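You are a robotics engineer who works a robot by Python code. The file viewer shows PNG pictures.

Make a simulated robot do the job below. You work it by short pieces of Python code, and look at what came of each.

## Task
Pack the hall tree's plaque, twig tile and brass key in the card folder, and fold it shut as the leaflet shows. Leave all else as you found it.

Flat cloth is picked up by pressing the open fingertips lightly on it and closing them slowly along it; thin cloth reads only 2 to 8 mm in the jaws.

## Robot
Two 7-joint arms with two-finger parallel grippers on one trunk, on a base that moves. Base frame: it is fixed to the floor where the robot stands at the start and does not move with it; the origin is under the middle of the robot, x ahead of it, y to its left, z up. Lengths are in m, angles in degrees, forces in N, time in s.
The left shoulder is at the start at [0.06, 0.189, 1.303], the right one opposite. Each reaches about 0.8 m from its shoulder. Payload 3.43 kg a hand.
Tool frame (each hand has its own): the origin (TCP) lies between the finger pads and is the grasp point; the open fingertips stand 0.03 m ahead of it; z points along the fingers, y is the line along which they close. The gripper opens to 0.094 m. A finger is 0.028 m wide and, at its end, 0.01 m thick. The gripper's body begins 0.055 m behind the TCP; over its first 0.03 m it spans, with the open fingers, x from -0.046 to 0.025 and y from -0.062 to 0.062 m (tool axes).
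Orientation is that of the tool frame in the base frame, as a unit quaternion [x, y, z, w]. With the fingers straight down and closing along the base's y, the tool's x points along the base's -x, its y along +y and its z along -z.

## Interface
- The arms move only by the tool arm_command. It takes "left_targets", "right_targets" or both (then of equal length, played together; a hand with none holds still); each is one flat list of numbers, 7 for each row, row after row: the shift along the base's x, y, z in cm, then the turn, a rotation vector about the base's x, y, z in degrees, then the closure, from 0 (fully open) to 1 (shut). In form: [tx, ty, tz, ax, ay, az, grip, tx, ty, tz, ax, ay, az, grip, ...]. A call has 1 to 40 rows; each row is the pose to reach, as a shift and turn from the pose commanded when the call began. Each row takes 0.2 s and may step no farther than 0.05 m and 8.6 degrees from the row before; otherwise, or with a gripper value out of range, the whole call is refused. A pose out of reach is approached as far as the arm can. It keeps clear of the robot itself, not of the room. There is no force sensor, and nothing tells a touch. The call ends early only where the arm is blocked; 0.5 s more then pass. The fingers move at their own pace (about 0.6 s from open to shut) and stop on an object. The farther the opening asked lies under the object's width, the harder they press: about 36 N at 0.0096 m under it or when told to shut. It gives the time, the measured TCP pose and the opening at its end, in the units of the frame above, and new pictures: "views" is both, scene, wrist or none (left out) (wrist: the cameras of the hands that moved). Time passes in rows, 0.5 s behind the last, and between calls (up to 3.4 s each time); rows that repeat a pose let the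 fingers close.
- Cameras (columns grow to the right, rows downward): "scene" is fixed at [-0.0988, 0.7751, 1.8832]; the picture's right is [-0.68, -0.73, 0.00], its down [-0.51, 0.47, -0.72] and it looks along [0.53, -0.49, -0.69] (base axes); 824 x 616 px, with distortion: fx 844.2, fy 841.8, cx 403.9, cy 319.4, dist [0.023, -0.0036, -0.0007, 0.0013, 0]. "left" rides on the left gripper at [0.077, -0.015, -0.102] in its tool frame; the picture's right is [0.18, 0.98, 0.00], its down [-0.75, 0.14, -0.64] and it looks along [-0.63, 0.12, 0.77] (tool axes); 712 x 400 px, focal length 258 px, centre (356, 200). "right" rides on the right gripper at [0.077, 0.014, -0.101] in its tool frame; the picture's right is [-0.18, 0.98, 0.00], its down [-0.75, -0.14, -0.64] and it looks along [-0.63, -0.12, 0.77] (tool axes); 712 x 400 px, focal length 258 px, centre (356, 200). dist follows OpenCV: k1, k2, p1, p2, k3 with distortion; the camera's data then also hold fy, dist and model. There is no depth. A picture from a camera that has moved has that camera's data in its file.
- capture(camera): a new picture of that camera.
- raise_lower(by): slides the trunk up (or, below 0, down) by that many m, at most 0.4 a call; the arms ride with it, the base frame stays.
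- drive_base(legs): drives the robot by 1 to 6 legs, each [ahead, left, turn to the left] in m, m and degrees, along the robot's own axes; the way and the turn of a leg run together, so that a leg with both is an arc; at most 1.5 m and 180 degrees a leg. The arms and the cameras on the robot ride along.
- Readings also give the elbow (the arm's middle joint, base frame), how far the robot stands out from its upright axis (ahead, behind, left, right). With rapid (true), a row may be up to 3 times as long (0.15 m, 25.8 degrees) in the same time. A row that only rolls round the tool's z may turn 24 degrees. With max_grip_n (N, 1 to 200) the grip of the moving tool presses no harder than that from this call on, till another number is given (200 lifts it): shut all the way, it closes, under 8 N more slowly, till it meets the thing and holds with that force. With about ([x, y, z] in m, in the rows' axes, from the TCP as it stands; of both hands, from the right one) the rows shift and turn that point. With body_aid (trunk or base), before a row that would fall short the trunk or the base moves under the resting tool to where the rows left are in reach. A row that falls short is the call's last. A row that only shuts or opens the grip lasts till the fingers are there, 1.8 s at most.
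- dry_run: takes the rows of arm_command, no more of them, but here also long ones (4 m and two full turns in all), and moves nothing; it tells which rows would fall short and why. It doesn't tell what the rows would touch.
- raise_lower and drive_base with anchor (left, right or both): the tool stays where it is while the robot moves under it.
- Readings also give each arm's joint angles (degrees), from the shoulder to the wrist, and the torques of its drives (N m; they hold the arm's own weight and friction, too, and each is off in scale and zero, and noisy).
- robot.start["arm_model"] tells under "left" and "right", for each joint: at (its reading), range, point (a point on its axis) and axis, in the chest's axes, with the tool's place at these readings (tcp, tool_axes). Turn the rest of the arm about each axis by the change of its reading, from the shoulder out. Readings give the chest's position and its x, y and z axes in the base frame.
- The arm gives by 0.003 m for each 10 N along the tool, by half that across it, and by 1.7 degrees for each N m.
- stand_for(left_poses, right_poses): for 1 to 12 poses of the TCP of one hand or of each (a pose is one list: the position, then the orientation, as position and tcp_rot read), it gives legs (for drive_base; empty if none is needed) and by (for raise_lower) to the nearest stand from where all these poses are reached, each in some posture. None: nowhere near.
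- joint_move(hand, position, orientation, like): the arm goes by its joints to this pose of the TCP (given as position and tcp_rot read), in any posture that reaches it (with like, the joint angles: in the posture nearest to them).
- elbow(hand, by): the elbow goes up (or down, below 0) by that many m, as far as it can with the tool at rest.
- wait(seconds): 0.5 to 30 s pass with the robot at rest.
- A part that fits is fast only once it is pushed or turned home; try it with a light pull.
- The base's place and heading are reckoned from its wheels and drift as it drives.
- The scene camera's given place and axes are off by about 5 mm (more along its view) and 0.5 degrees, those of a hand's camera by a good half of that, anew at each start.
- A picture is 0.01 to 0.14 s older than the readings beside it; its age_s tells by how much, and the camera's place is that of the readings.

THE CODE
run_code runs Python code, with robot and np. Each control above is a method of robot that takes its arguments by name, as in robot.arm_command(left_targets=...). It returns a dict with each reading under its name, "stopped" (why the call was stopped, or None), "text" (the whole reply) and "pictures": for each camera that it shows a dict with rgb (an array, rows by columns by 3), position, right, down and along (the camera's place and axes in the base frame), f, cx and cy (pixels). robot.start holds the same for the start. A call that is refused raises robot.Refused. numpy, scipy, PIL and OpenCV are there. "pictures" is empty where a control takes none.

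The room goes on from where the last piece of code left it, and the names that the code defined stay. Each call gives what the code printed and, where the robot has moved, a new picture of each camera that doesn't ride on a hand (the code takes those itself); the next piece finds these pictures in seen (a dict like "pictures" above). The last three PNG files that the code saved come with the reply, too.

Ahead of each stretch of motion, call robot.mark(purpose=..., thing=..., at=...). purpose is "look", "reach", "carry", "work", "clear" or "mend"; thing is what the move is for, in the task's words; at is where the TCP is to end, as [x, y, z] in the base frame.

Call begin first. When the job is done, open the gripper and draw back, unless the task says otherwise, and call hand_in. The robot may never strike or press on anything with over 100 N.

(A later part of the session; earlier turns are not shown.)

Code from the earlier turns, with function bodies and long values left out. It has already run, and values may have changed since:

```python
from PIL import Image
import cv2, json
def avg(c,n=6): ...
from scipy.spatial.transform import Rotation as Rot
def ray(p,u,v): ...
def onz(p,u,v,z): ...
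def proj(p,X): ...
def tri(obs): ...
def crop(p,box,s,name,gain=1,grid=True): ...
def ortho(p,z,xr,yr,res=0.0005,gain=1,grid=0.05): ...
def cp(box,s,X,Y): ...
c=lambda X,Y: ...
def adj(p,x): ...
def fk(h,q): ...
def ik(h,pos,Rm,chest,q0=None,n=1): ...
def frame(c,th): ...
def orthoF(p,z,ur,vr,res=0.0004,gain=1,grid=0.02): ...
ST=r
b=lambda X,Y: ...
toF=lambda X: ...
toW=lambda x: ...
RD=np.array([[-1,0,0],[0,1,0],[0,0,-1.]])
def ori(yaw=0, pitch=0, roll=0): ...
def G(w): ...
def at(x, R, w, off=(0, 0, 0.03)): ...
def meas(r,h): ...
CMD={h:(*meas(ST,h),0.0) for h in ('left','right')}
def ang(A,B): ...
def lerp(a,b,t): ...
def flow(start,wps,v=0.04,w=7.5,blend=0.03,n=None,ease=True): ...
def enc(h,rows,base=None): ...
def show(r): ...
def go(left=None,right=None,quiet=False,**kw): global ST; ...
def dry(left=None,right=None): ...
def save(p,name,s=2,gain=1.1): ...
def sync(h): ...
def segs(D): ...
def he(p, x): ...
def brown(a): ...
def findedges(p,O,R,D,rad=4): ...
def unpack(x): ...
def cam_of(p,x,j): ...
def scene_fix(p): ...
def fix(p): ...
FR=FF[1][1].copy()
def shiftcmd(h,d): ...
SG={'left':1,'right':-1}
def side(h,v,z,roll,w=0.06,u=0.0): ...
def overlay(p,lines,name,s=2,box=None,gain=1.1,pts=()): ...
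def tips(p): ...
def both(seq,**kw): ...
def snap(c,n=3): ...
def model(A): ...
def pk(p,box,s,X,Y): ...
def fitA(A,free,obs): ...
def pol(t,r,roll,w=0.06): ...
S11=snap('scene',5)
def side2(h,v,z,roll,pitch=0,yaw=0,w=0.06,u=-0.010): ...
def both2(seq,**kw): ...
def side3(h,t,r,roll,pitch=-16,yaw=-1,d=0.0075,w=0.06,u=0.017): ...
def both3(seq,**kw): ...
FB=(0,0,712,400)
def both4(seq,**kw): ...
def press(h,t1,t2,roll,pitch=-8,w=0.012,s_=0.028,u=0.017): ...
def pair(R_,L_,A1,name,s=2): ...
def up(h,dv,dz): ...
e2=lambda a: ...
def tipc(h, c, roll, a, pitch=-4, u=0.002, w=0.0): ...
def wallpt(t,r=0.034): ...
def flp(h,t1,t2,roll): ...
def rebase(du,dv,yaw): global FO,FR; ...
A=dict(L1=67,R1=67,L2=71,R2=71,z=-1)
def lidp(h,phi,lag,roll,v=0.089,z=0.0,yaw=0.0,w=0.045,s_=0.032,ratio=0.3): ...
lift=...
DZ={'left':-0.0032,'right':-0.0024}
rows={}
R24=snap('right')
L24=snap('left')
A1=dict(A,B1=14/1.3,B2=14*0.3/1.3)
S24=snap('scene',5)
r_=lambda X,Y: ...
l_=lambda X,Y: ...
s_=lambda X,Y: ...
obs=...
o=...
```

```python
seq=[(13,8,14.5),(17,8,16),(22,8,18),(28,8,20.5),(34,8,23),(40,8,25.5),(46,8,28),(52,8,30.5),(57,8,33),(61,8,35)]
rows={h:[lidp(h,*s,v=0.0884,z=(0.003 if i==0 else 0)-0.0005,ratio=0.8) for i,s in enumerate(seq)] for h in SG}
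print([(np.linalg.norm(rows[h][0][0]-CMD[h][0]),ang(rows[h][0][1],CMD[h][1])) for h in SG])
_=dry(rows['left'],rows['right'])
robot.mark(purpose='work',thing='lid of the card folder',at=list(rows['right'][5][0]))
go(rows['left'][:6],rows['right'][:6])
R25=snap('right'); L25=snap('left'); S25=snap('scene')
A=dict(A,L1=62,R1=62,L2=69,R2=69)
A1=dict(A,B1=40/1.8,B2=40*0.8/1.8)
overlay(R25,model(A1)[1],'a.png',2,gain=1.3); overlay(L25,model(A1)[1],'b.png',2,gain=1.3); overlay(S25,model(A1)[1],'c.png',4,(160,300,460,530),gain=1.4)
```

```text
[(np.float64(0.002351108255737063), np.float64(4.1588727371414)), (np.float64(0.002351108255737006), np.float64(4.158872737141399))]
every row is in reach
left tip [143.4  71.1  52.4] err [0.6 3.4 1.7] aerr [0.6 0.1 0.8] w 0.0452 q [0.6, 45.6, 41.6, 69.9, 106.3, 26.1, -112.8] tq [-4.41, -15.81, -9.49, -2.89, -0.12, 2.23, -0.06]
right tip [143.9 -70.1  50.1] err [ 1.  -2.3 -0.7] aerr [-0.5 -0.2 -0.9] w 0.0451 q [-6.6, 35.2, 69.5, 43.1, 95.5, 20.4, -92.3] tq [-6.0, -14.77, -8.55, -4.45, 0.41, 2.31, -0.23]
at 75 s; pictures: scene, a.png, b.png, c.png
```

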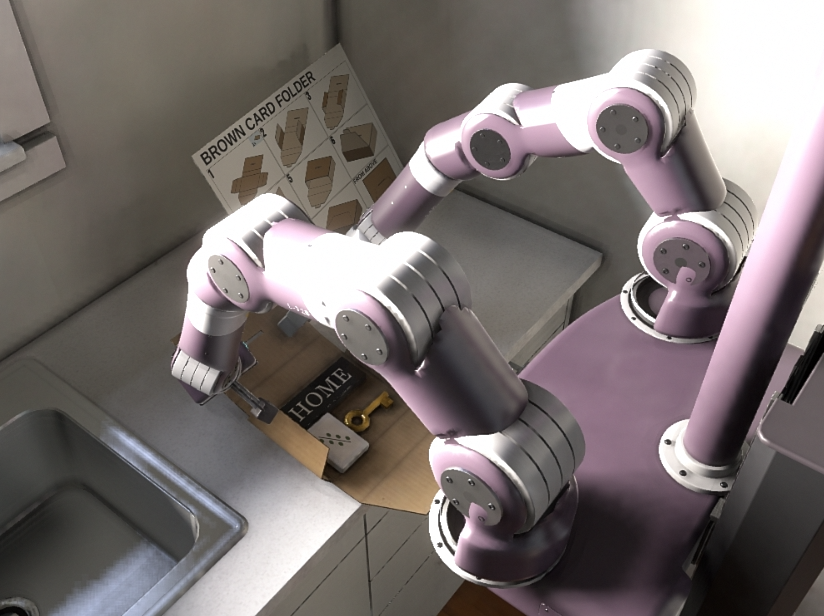

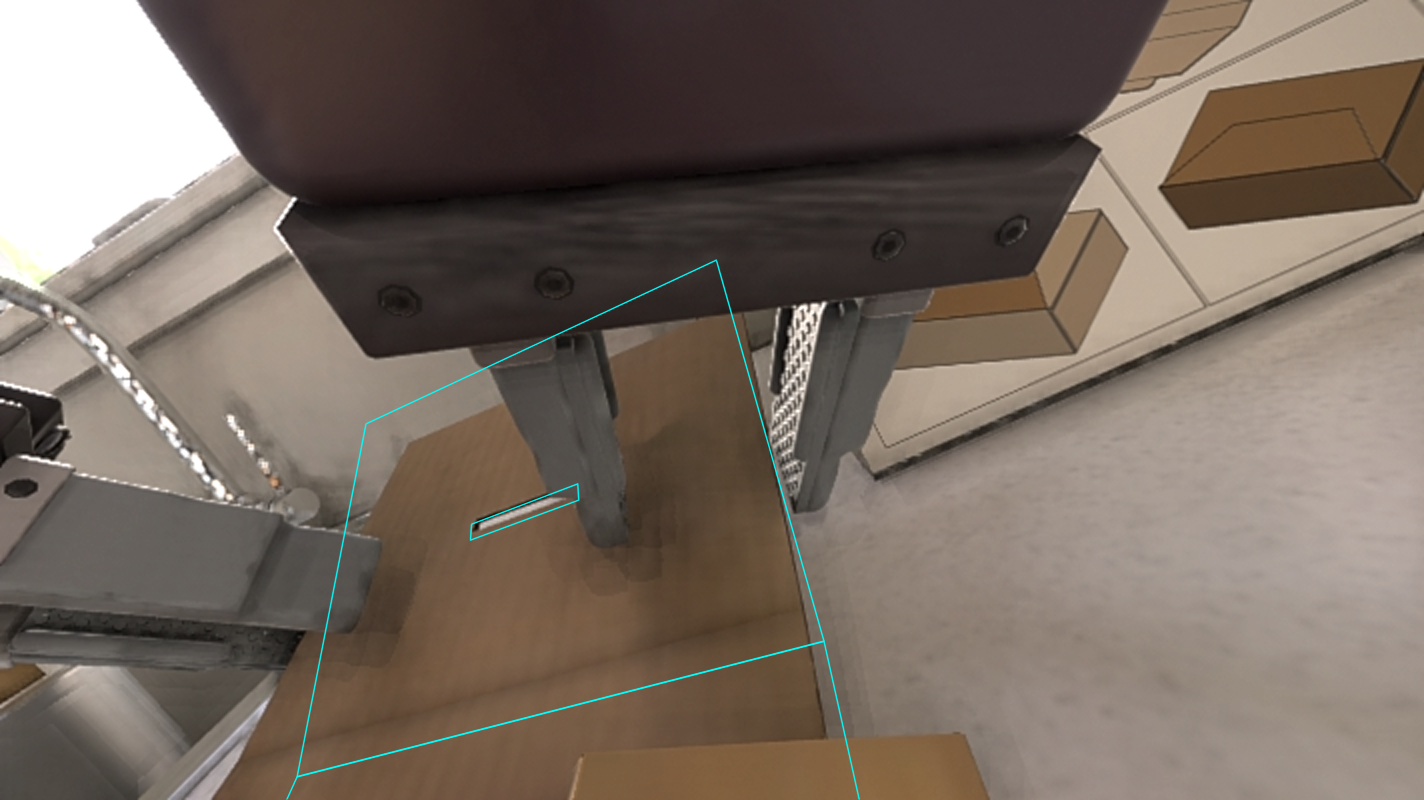

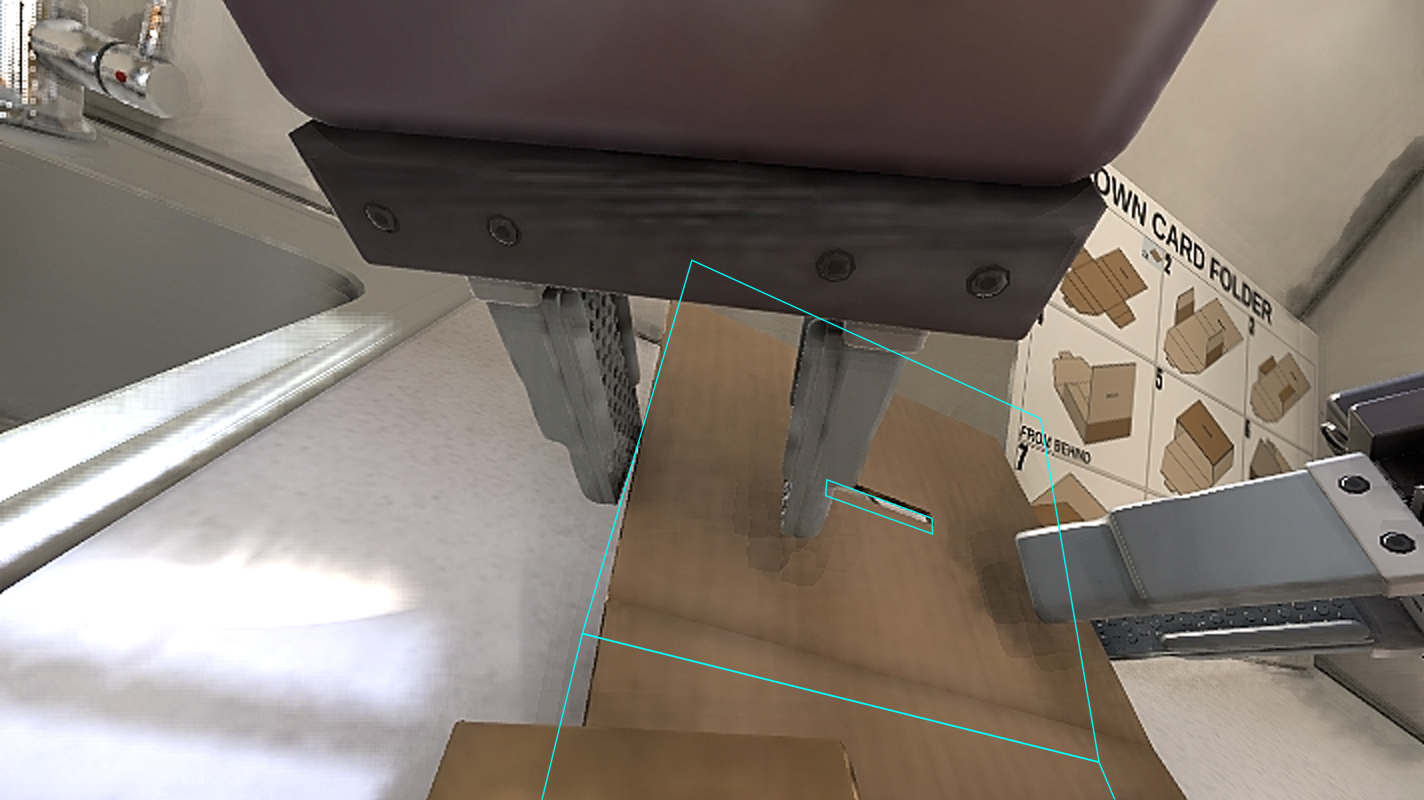

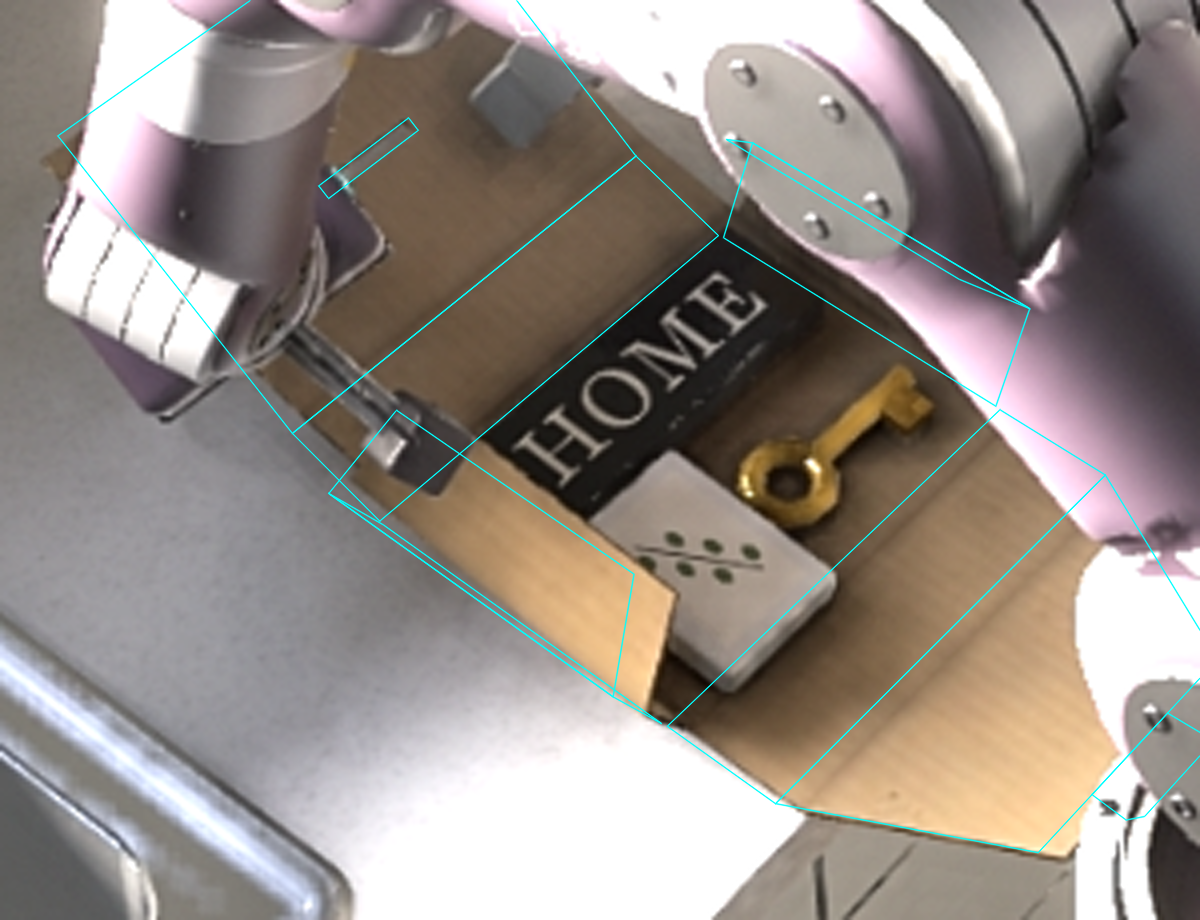

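```python
r_=lambda X,Y:pk(R25,FB,2,X,Y); l_=lambda X,Y:pk(L25,FB,2,X,Y); s_=lambda X,Y:pk(S25,(160,300,460,530),4,X,Y)
obs=[('B2l',r_(410,442)),('S1l',r_(477,522)),('S0l',r_(473,532)),('B1r',r_(801,609)),('B1l',r_(247,757)),('R2b',r_(582,756)),('R1b',r_(960,733)),
('B2r',l_(997,441)),('S1r',l_(929,513)),('S0r',l_(931,524)),('B1l',l_(607,601)),('B1r',l_(1143,742)),('L1b',l_(460,721)),('L2b',l_(843,742)),
('L2f',s_(677,595)),('L1f',s_(650,710)),('B2l',s_(42,160)),('F1l',s_(803,811)),('F2l',s_(1068,856))]
B=fitA(dict(A1,ry=-5,F1=5),['B1','B2','u','v','z','ry','yaw','L1','L2','R1','R2','F1','F2'],obs)
overlay(S25,model(B)[1],'c.png',4,(160,300,460,530),gain=1.4); overlay(R25,model(B)[1],'a.png',2,gain=1.3)
```

```text
{'B1': -0.1, 'B2': 12.8, 'u': -8.0, 'v': -0.2, 'z': 13.7, 'ry': -9.6, 'yaw': 0.2, 'L1': 60.9, 'L2': 68.7, 'R1': 53.7, 'R2': 73.1, 'F1': 8.4, 'F2': 2.6} res [ 0.3 -0.9 -0.   1.7  0.3 -0.1  1.1  0.9  1.8 -2.7  2.1  1.6 -3.7  0.4
  0.6  2.1  2.3  0.5  1.3 -0.7  2.5 -0.9 -1.8 -2.  -4.6  0.5  2.7 -2.
 -1.2  0.2 -2.2  1.1 -0.7 -1.4 -2.8 -0.1 -2.9  0. ]
at 75 s; pictures: c.png, a.png
```

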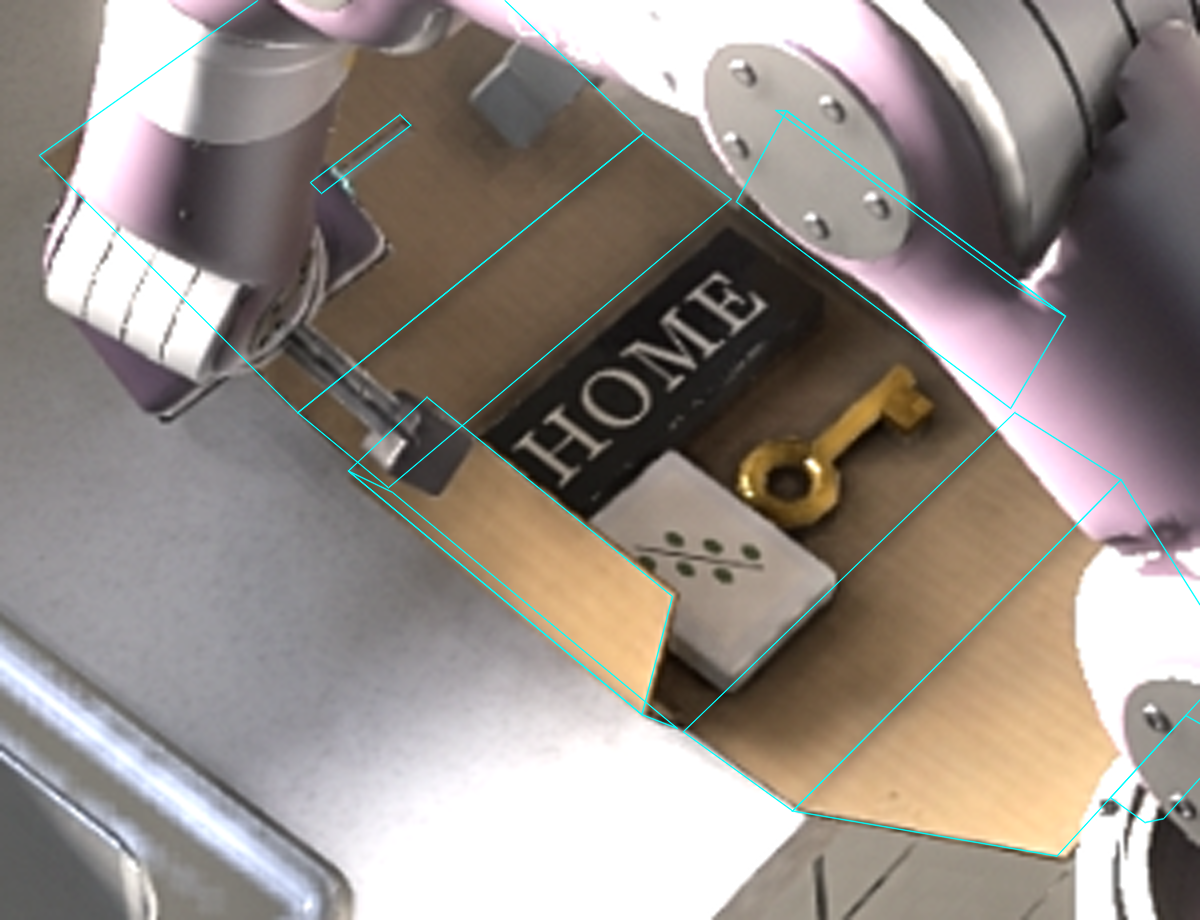

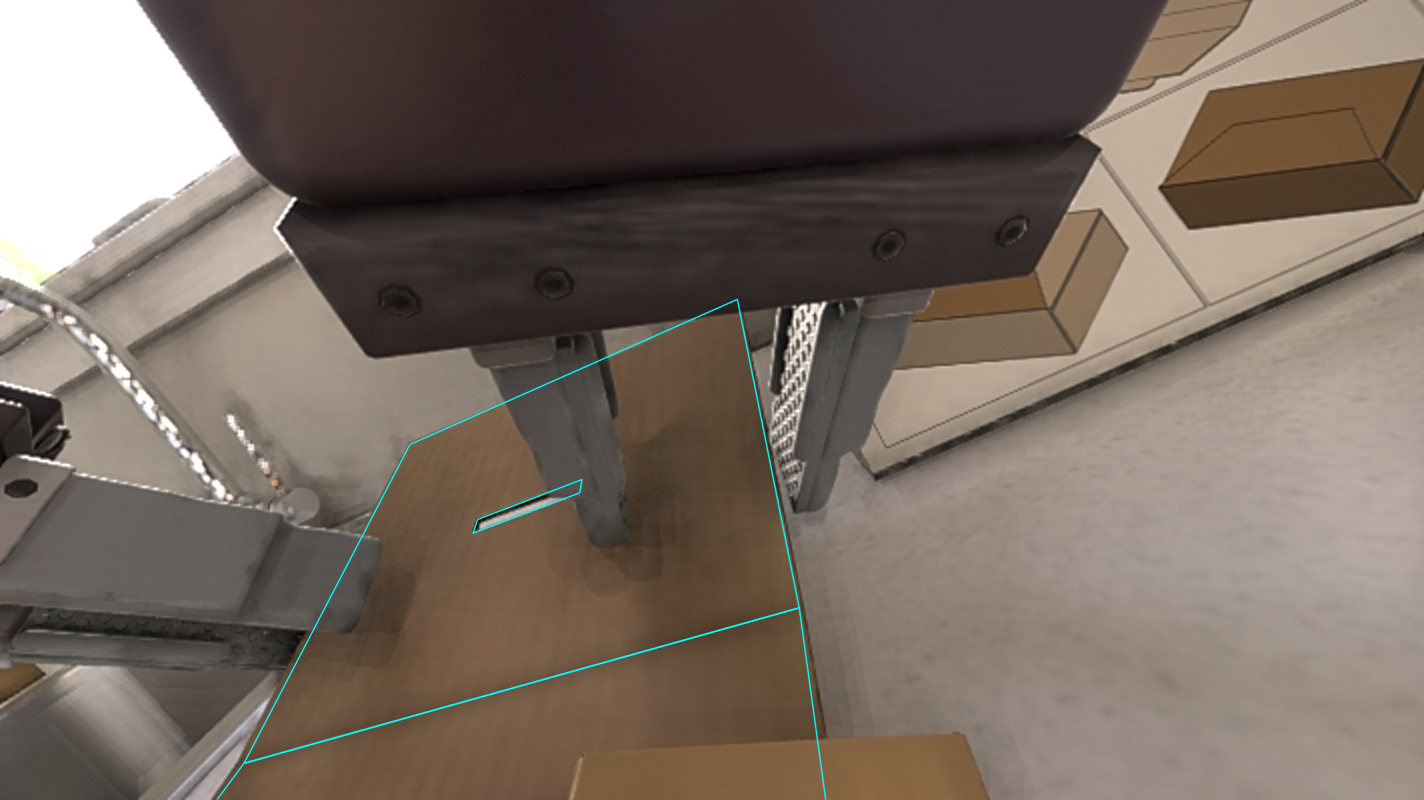

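```python
S25=snap('scene',8)
def enh(x,box,s):
    a=cv2.resize(x['rgb'][box[1]:box[3],box[0]:box[2]],None,fx=s,fy=s,interpolation=cv2.INTER_CUBIC).astype(float)
    return (255*(np.clip(a*1.5,0,255)/255)**0.8).astype(np.uint8)
Image.fromarray(enh(S24,(260,340,430,510),7)).save('a.png'); Image.fromarray(enh(S25,(260,340,430,510),7)).save('b.png')
```

```text
at 75 s; pictures: a.png, b.png
```

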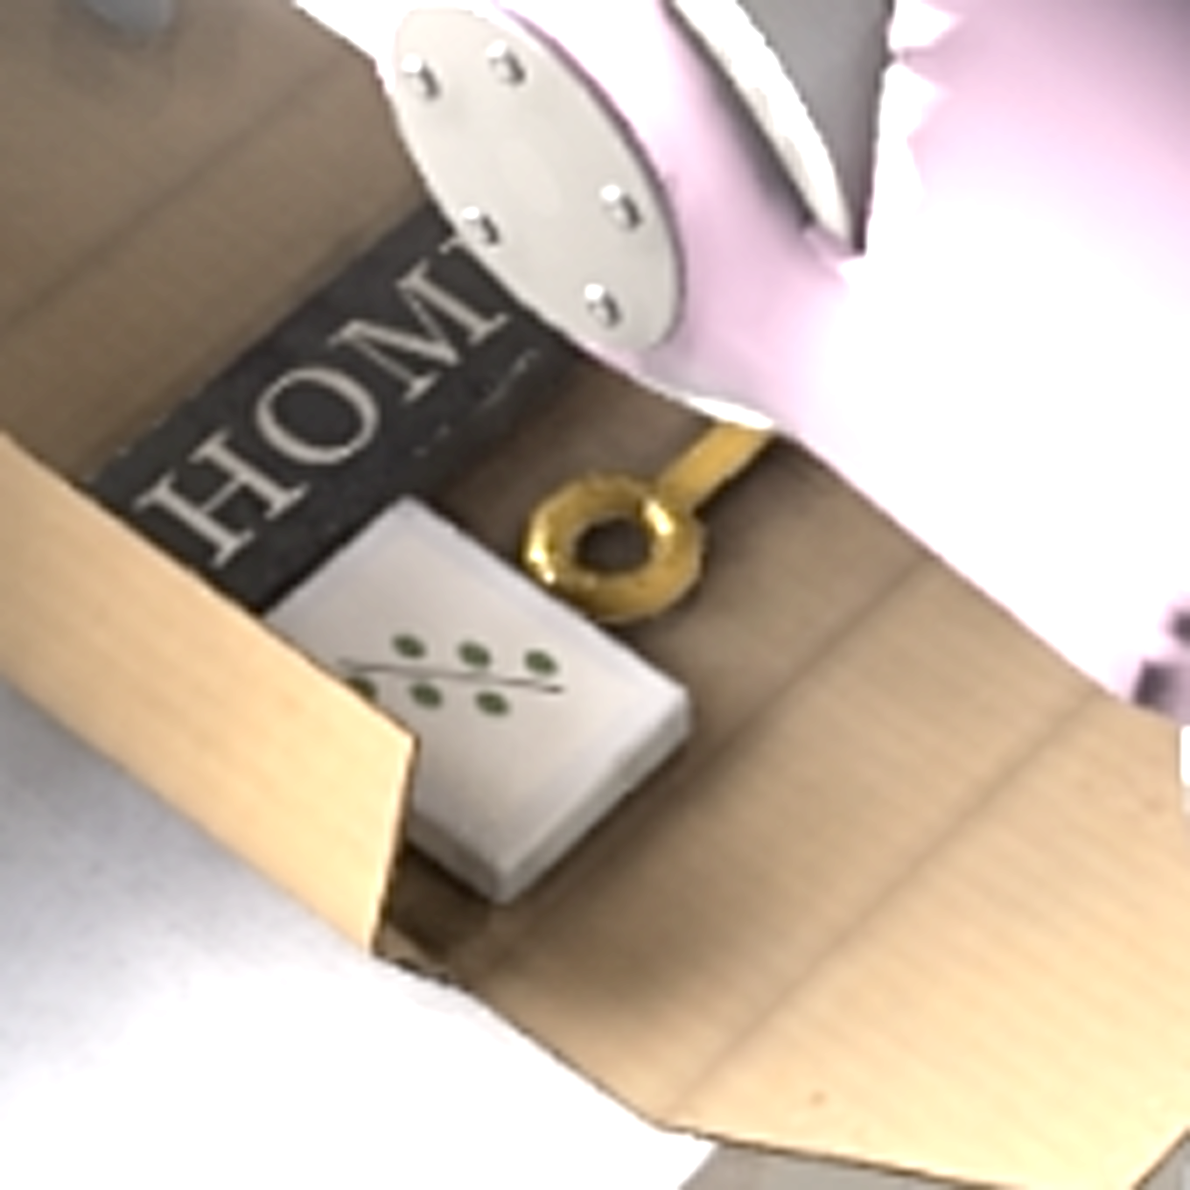

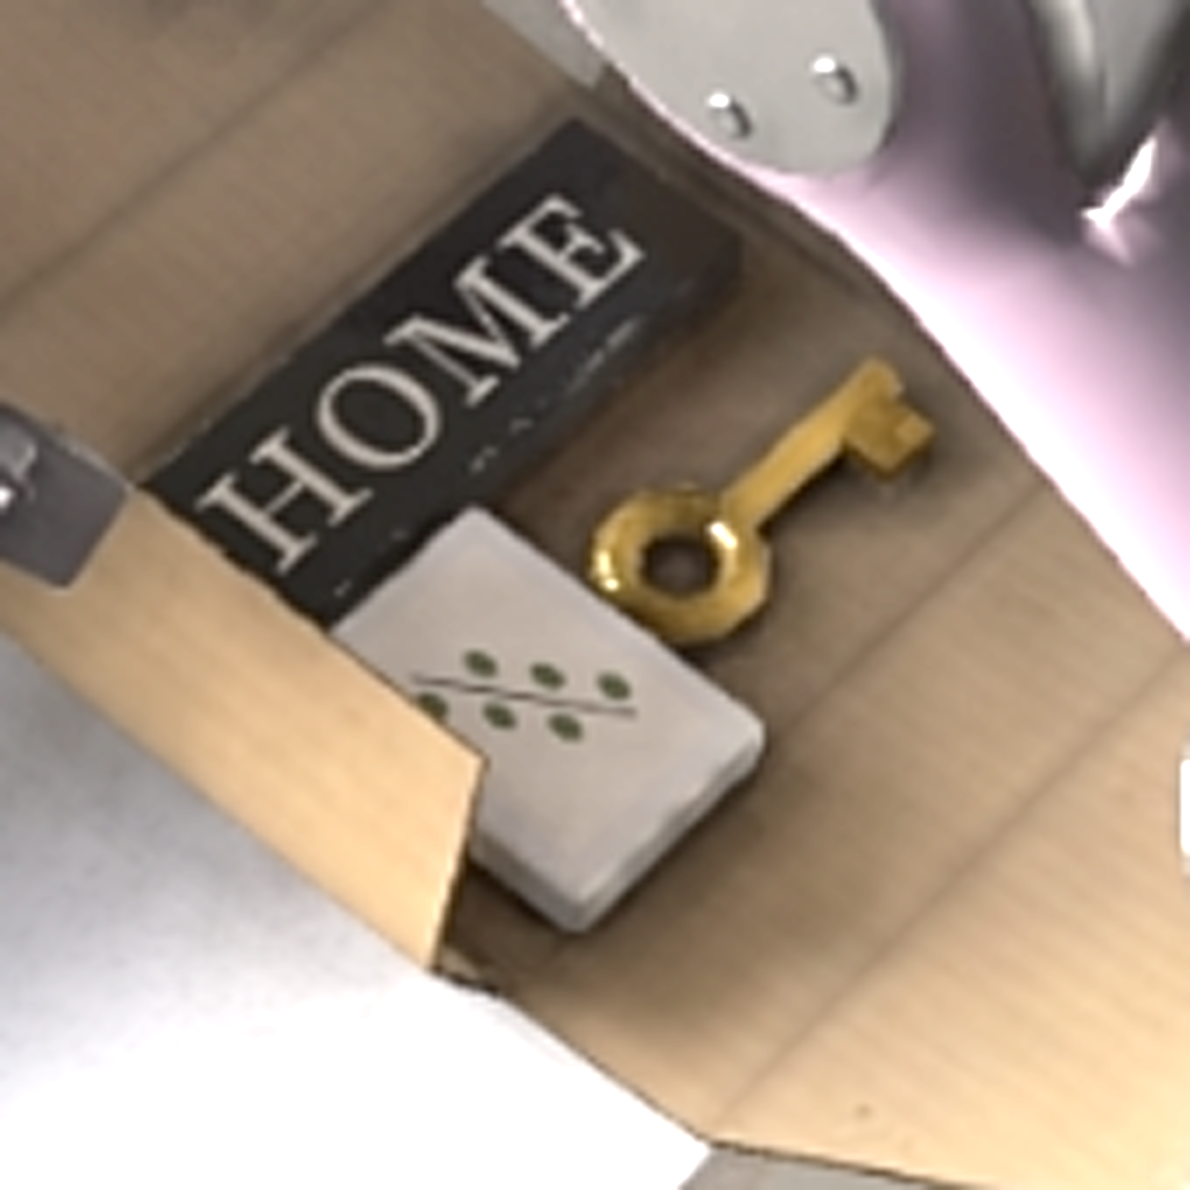

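```python
P,_=model(B)
o=(P['B1l']+P['B1r'])/2; ex=(P['B2l']+P['B2r'])/2-o; ex/=np.linalg.norm(ex); ey=P['B1l']-P['B1r']; ey/=np.linalg.norm(ey); ez=np.cross(ex,ey)
print('lid dir',np.degrees(np.arctan2(ex[2],ex[0])),o)
for h in SG:
    p,R=meas(ST,h); s=SG[h]
    for nm,xo in(('near',0.013),('far',-0.013)):
        X=toF(p+R@[xo,s*0.0225,0.03]); print(h,nm,(X*1000).round(1),'in lid',(np.array([ex,ey,ez])@(X-o)*1000).round(1))
overlay(R25,[],'a.png',8,(260,110,380,230),gain=1.6); overlay(L25,[],'b.png',8,(340,110,460,230),gain=1.6)
```

```text
lid dir 22.30007486366159 [0.10727555 0.00020806 0.03311598]
left near [138.4  92.3  38.2] in lid [31.1 92.  -7.2]
left far [160.3  90.9  52.2] in lid [56.6 90.5 -2.5]
right near [138.9 -91.2  35.8] in lid [ 30.  -91.5  -9.4]
right far [160.7 -89.9  49.9] in lid [ 55.5 -90.3  -4.6]
at 75 s; pictures: a.png, b.png
```

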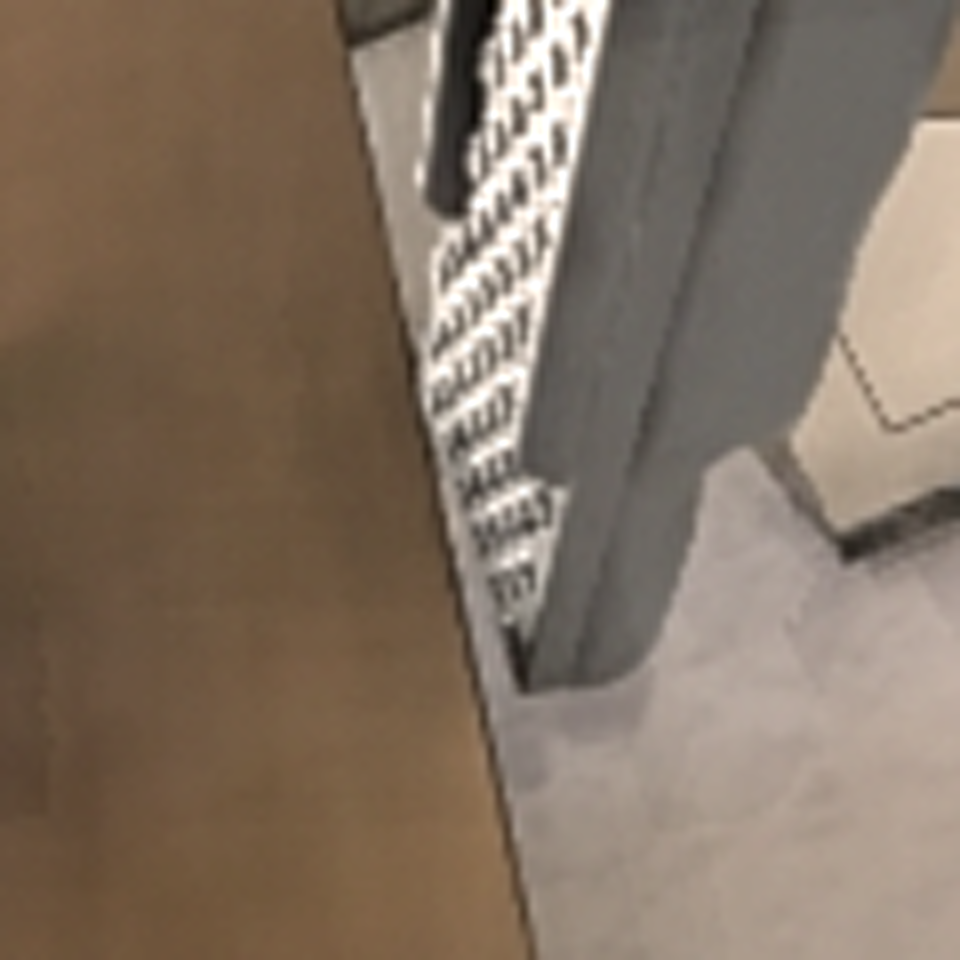

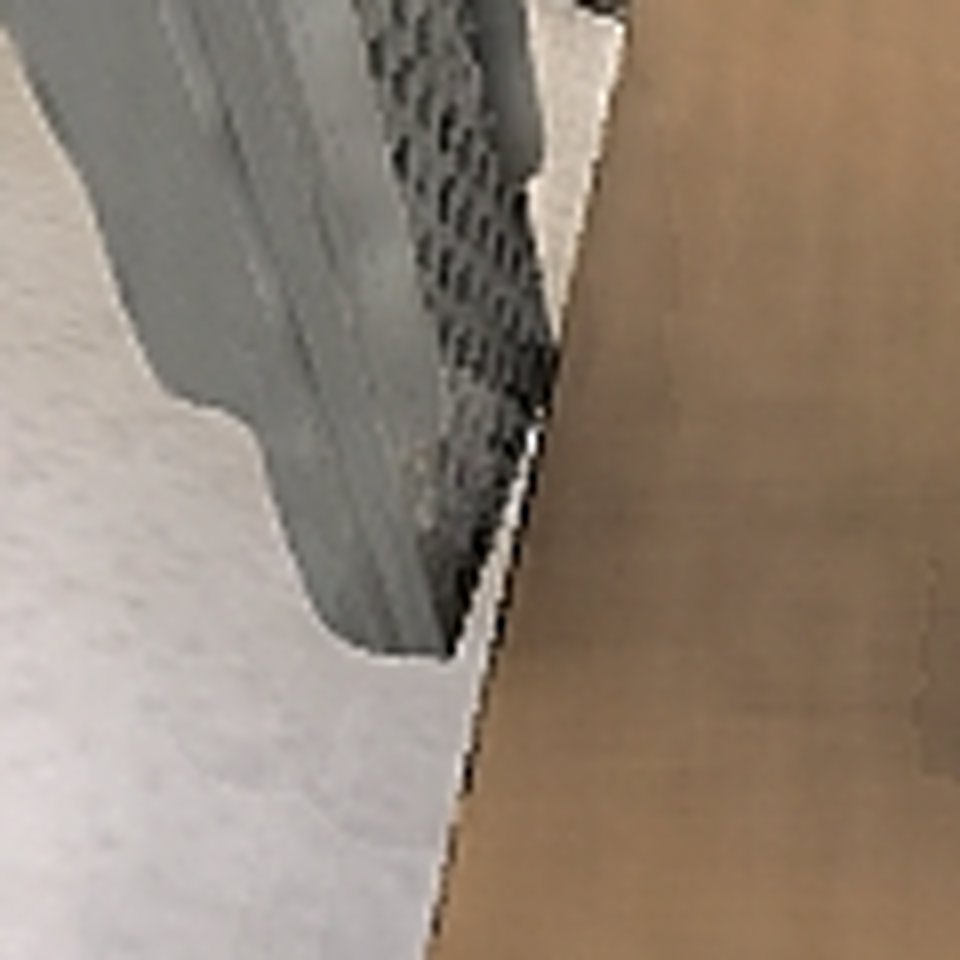

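```python
def lidR(h,phi,lag,roll,yaw=0):
    s=SG[h]
    return FR@(Rot.from_euler('y',-phi,degrees=True)*Rot.from_euler('z',s*yaw,degrees=True)*Rot.from_euler('x',-s*roll,degrees=True)*Rot.from_euler('y',lag,degrees=True)).as_matrix()@RD
def about(start,off,d,R1,ts,g=None):
    off=np.array(off); c=start[0]+start[1]@off; out=[]
    for t in ts:
        R=lerp(start,(start[0],R1,0),t)[1]
        out.append((c+FR@np.array(d)*t-R@off,R,start[2] if g is None else start[2]+(g-start[2])*t))
    return out
ts=[0.08,0.22,0.38,0.54,0.70,0.85,0.95,1]
ll=about(CMD['left'],(-0.013,0.0225,0.028),(0.0105,0,-0.0305),lidR('left',12.5,-18,45,1.5),ts)
rr=about(CMD['right'],(-0.013,-0.0225,0.028),(0.0105,0,-0.029),lidR('right',25,0,26,-1),ts)
for h,x in(('left',ll),('right',rr)):
    p,R,_=x[-1]; s=SG[h]
    print([ (toF(p+R@np.array(o))*1000).round(0) for o in [(0.014,s*0.0225,0.03),(0.014,s*0.0325,0.03),(-0.014,s*0.0225,0.03),(0.014,-s*0.0225,0.03),(0.025,s*0.062,-0.055),(0.077,-s*0.015,-0.102)]])
_=dry(ll,rr)
robot.mark(purpose='mend',thing='lid of the card folder',at=list(ll[-1][0]))
go(ll,rr)
R26=snap('right'); L26=snap('left'); S26=snap('scene')
save(R26,'a.png',gain=1.3); save(L26,'b.png',gain=1.3); Image.fromarray(enh(S26,(160,290,460,530),4)).save('c.png')
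```

```text
[array([147.,  80.,   9.]), array([148.,  87.,   2.]), array([171.,  87.,  21.]), array([141.,  48.,  40.]), array([103., 161.,  27.]), array([ 25., 126.,  86.])]
[array([146., -87.,  10.]), array([148., -96.,   6.]), array([171., -87.,  22.]), array([137., -47.,  28.]), array([ 112., -160.,   59.]), array([  32., -113.,  106.])]
every row is in reach
left tip [156.   68.3  30.9] err [0.1 0.9 0.4] aerr [ 0.3  0.  -0.1] w 0.0441 q [7.9, 63.3, 32.8, 61.3, 98.4, 47.2, -93.5] tq [-1.48, -16.56, -8.36, -2.65, 0.37, 1.21, 0.11]
right tip [153.  -66.7  23.8] err [-1.   0.4 -0.9] aerr [-0.3 -0.1 -0.5] w 0.0442 q [-5.8, 49.4, 50.1, 49.2, 81.4, 22.9, -75.0] tq [-1.49, -16.11, -8.18, -4.28, 0.53, 0.67, -0.12]
at 77 s; pictures: scene, a.png, b.png, c.png
```

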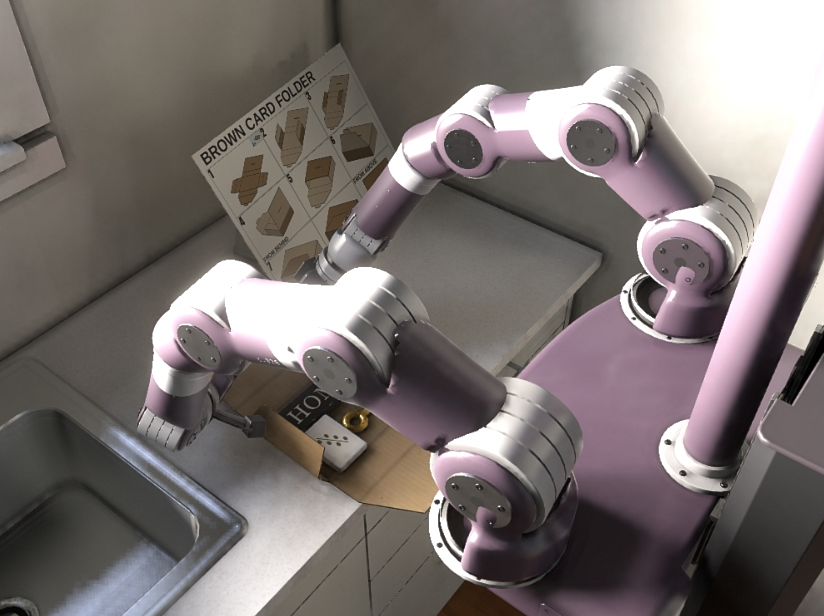

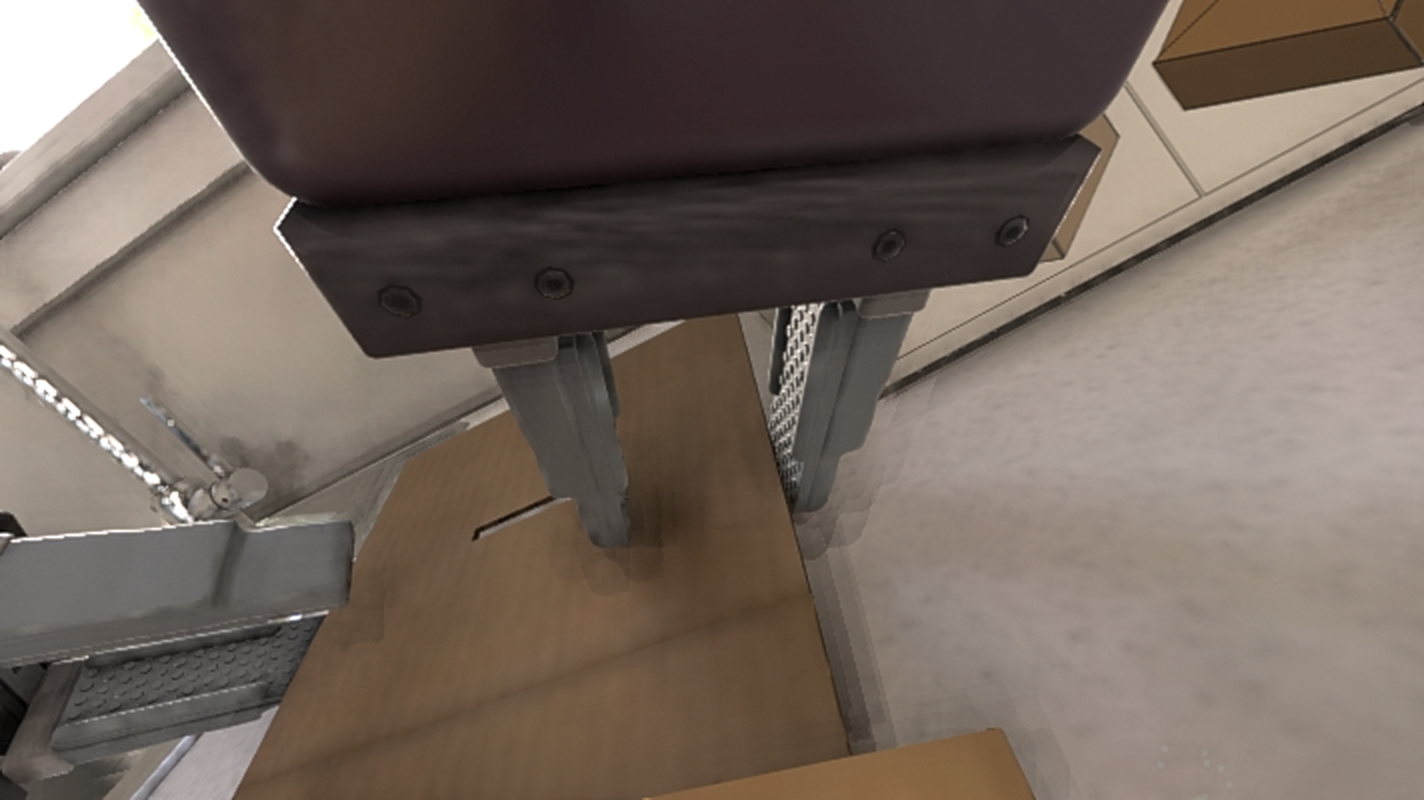

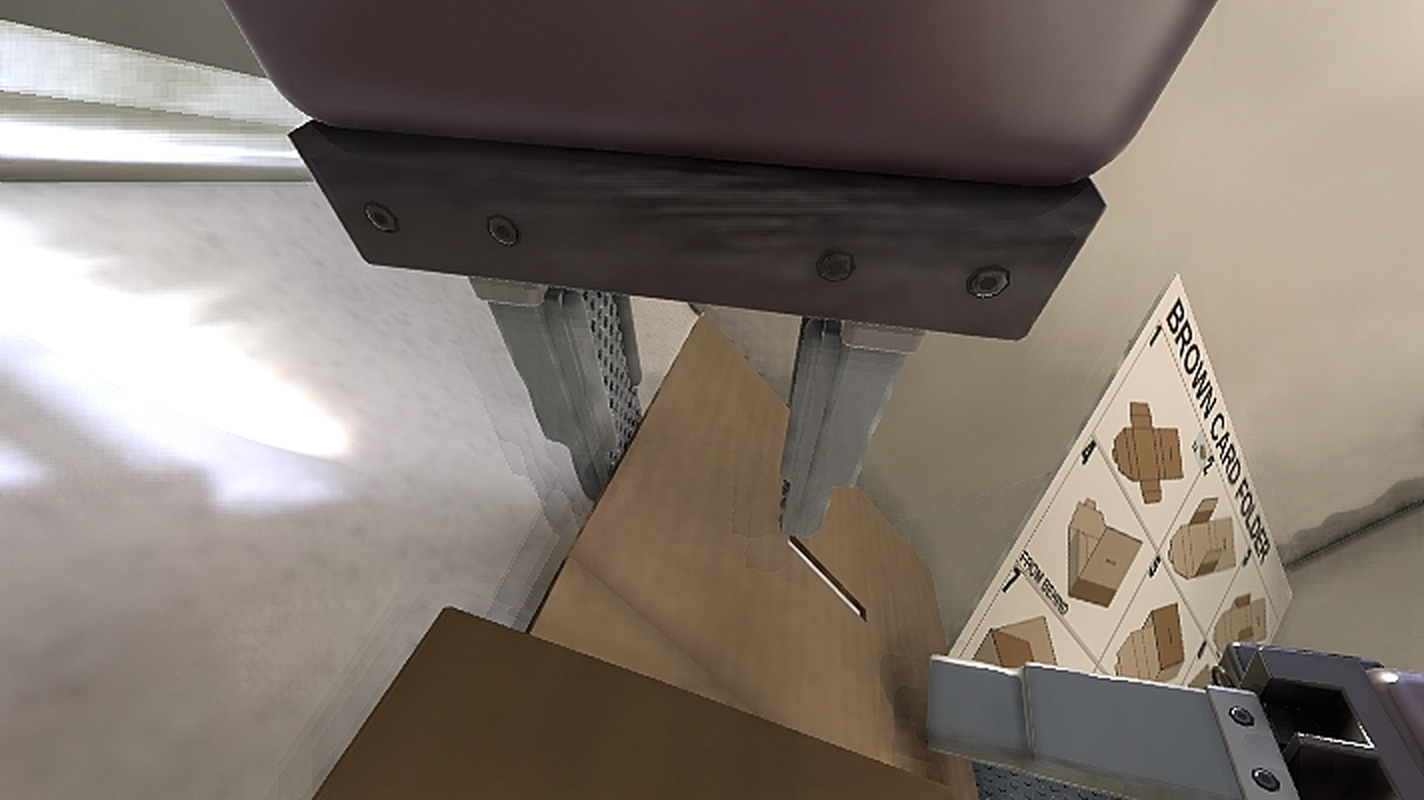

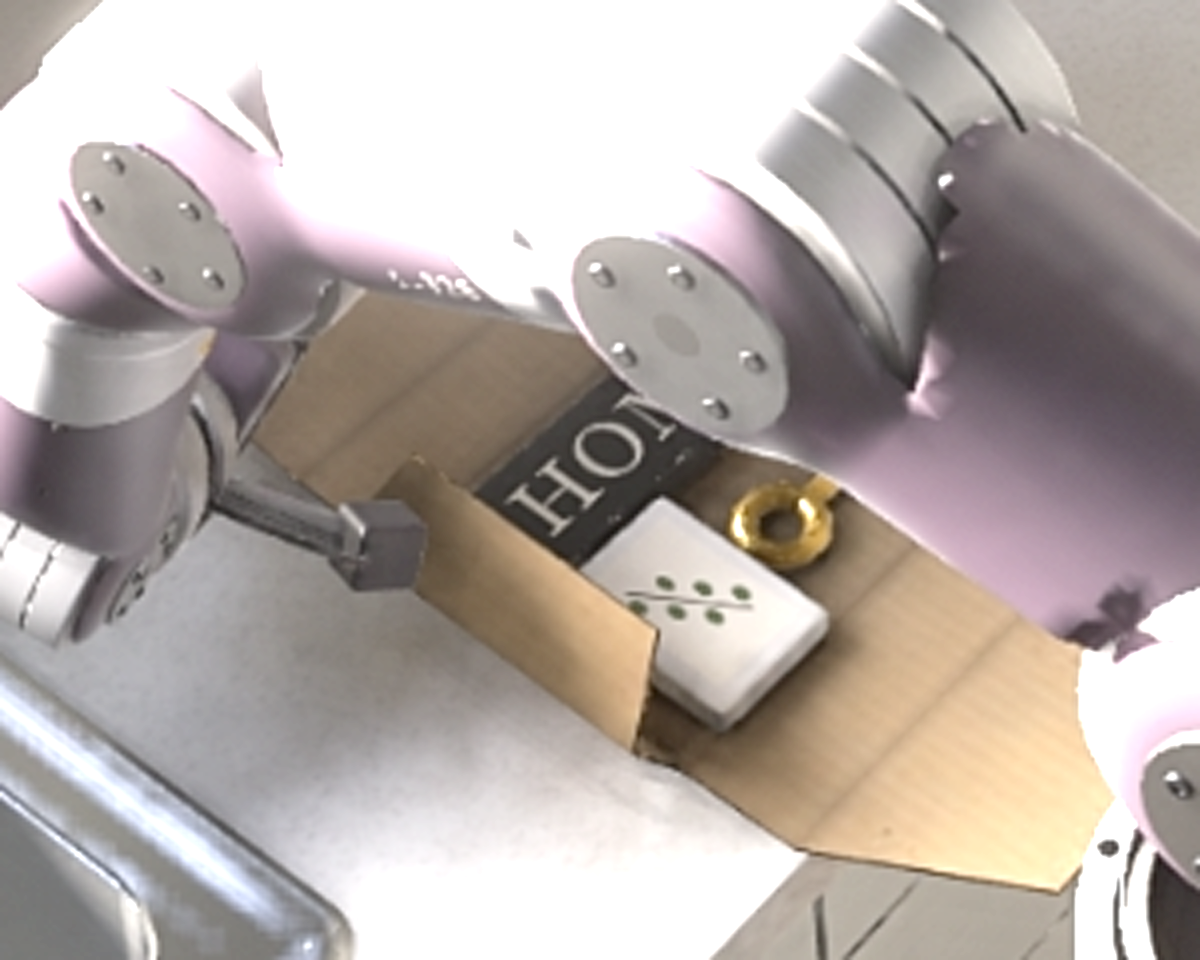

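```python
r_=lambda X,Y:pk(R26,FB,2,X,Y); l_=lambda X,Y:pk(L26,FB,2,X,Y); s_=lambda X,Y:pk(S26,(160,290,460,530),4,X,Y)
obs=[('B2l',r_(405,462)),('S1l',r_(476,529)),('S0l',r_(472,541)),('B1r',r_(810,591)),('B1l',r_(245,777)),('R1b',r_(998,728)),
('B2l',l_(703,313)),('B2r',l_(930,571)),('S1r',l_(864,610)),('S0r',l_(866,622)),('B1l',l_(569,555)),('L1b',l_(447,607)),
('L2f',s_(657,631)),('L1f',s_(634,753)),('L2b',s_(416,457)),('F1l',s_(795,847)),('F2l',s_(1060,891)),('F0l',s_(676,769))]
B=fitA(dict(B,ry=-4,F1=4,z=4),['B1','B2','u','v','z','ry','rx','yaw','L1','L2','R1','F1','F2'],obs)
overlay(S26,model(B)[1],'c.png',4,(160,290,460,530),gain=1.4)
P,_=model(B)
o=(P['B1l']+P['B1r'])/2; ex=(P['B2l']+P['B2r'])/2-o; ex/=np.linalg.norm(ex); ey=P['B1l']-P['B1r']; ey/=np.linalg.norm(ey); ez=np.cross(ex,ey)
print('lid dir',np.degrees(np.arctan2(ex[2],ex[0])),o)
for h in SG:
    p,R=meas(ST,h); s=SG[h]
    for nm,xo in(('near',0.013),('far',-0.013)):
        X=toF(p+R@[xo,s*0.0225,0.03]); print(h,nm,(X*1000).round(1),'in lid',(np.array([ex,ey,ez])@(X-o)*1000).round(1))
Image.fromarray(orthoF(fix(S26),0.008,(-0.14,0.12),(-0.12,0.14),0.0003,1.4,0.02)).save('a.png')
```

```text
{'B1': 0.4, 'B2': 8.0, 'u': -3.5, 'v': -0.3, 'z': 5.5, 'ry': -5.4, 'rx': 0.3, 'yaw': 0.3, 'L1': 56.9, 'L2': 81.3, 'R1': 56.7, 'F1': 5.3, 'F2': 1.9} res [-0.9  4.1 -0.1  3.3  0.1  2.5  0.5  0.8  3.4 -2.2 -0.   0.8 -0.6 -1.
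  0.7 -1.   1.8 -0.8  2.5 -1.7  1.7 -2.3  0.1 -0.7  0.3  0.6 -2.6  0.5
 -0.1 -1.6 -2.5  0.  -2.9  0.  -0.   0.2]
lid dir 13.801537276071794 [0.11284796 0.00031039 0.0168239 ]
left near [147.6  81.2   9.9] in lid [ 32.5  80.6 -15.5]
left far [170.4  87.4  20.8] in lid [ 57.2  86.8 -10.4]
right near [145.6 -87.1   9.6] in lid [ 29.7 -87.7 -14.3]
right far [169.1 -86.8  20.7] in lid [ 55.1 -87.4  -9.2]
at 77 s; pictures: c.png, a.png
```

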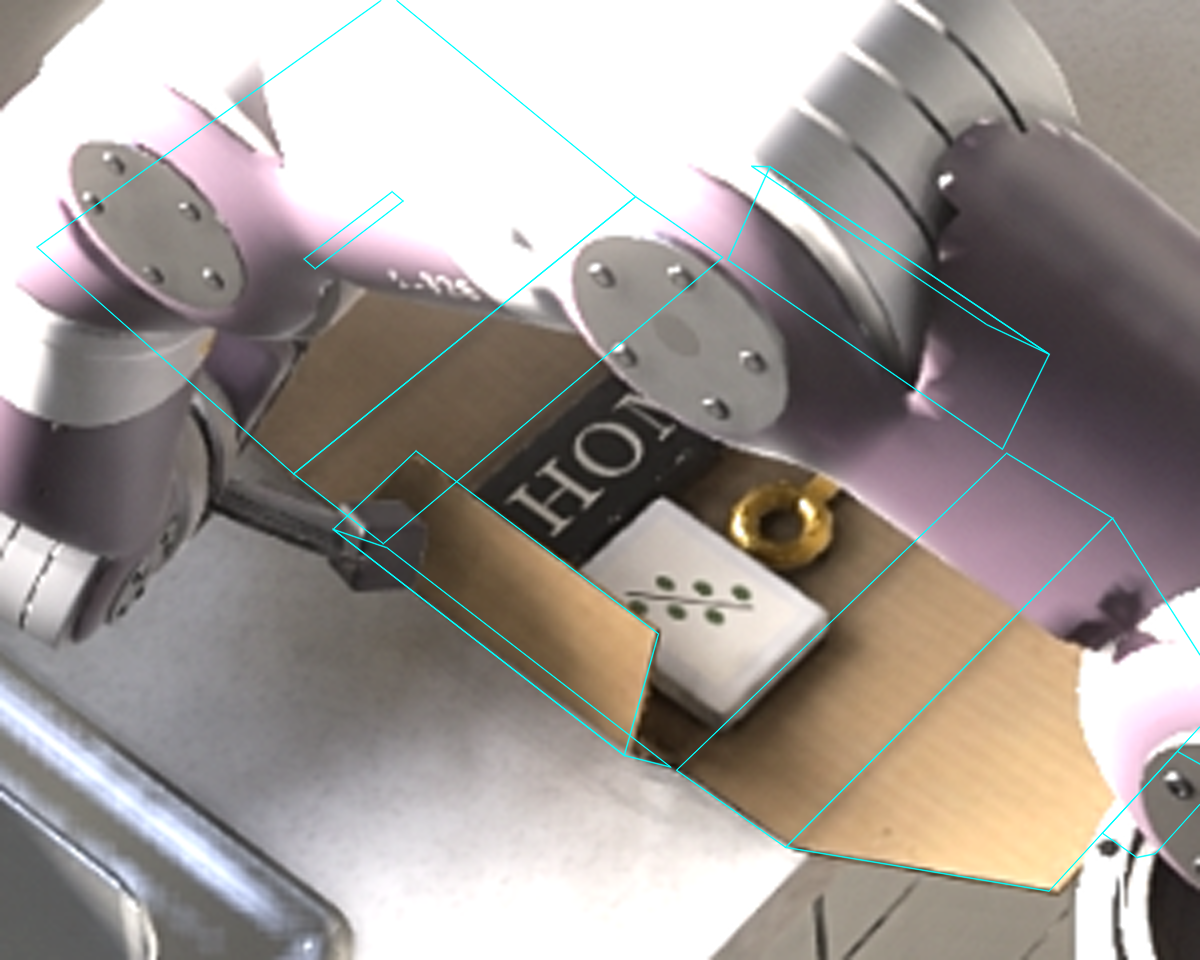

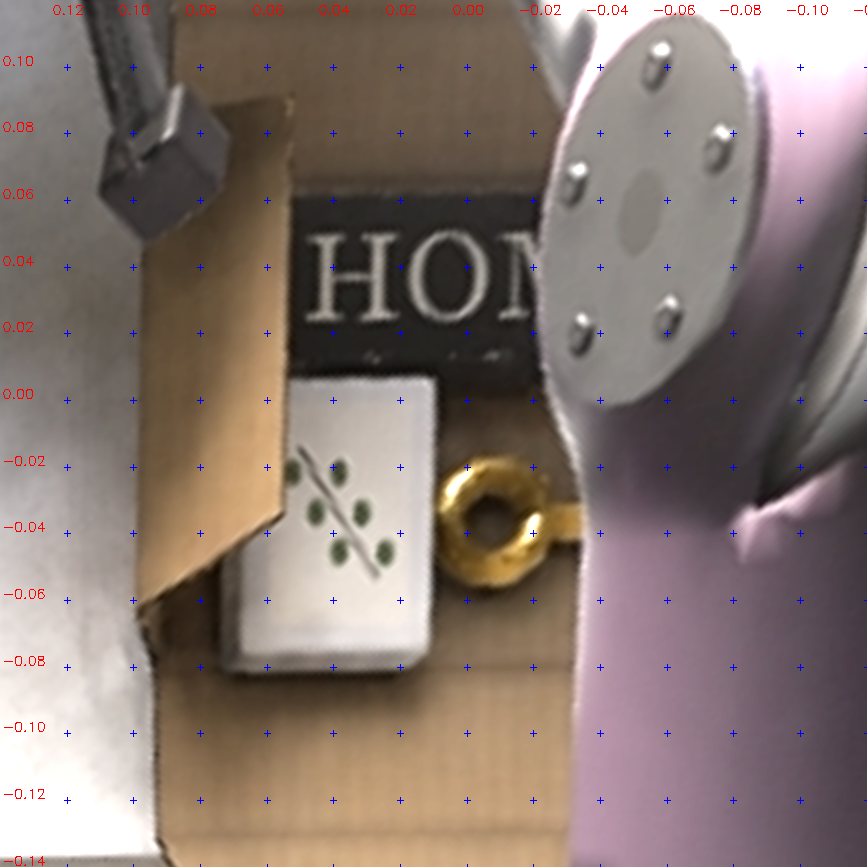

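```python
Rh=ori(0,14,18)
def hold(z,u=0.024,v=-0.03): return at((u,v,z),Rh,0,off=(0.012,-0.0075,0.03))
c=CMD['right']
p1=(c[0]+FR@np.array([0,-0.016,0.002]),c[1],c[2]); p2=(c[0]+FR@np.array([-0.005,-0.018,0.055]),lerp(c,hold(0),0.2)[1],G(0.035))
rr=flow(c,[p1],v=0.008,ease=False)+flow(p1,[p2,hold(0.07,0.085,-0.035),hold(0.036)],v=0.028,blend=0.025)
_=dry(right=rr)
robot.mark(purpose='reach',thing='base of the card folder',at=list(rr[-1][0]))
go(right=rr)
R27=snap('right'); L27=snap('left'); S27=snap('scene')
save(R27,'a.png',gain=1.3); save(L27,'b.png',gain=1.3)
```

```text
every row is in reach
left tip [155.9  68.2  31.3] err [0.1 0.8 0.7] aerr [ 0.1  0.  -0.1] w 0.0442 q [7.9, 63.4, 32.8, 61.2, 98.3, 47.2, -93.3] tq [-0.6, -15.95, -9.27, -2.82, 0.36, 0.86, 0.05]
right tip [ 36.6 -22.3  41.6] err [0.8 1.5 0.4] aerr [ 0.  -0.4  0. ] w 0.0 q [-18.8, 30.3, 58.0, 69.1, 77.3, 11.8, -53.3] tq [-0.77, -12.33, -7.95, -2.81, 0.23, 0.16, -0.04]
at 80 s; pictures: scene, a.png, b.png
```

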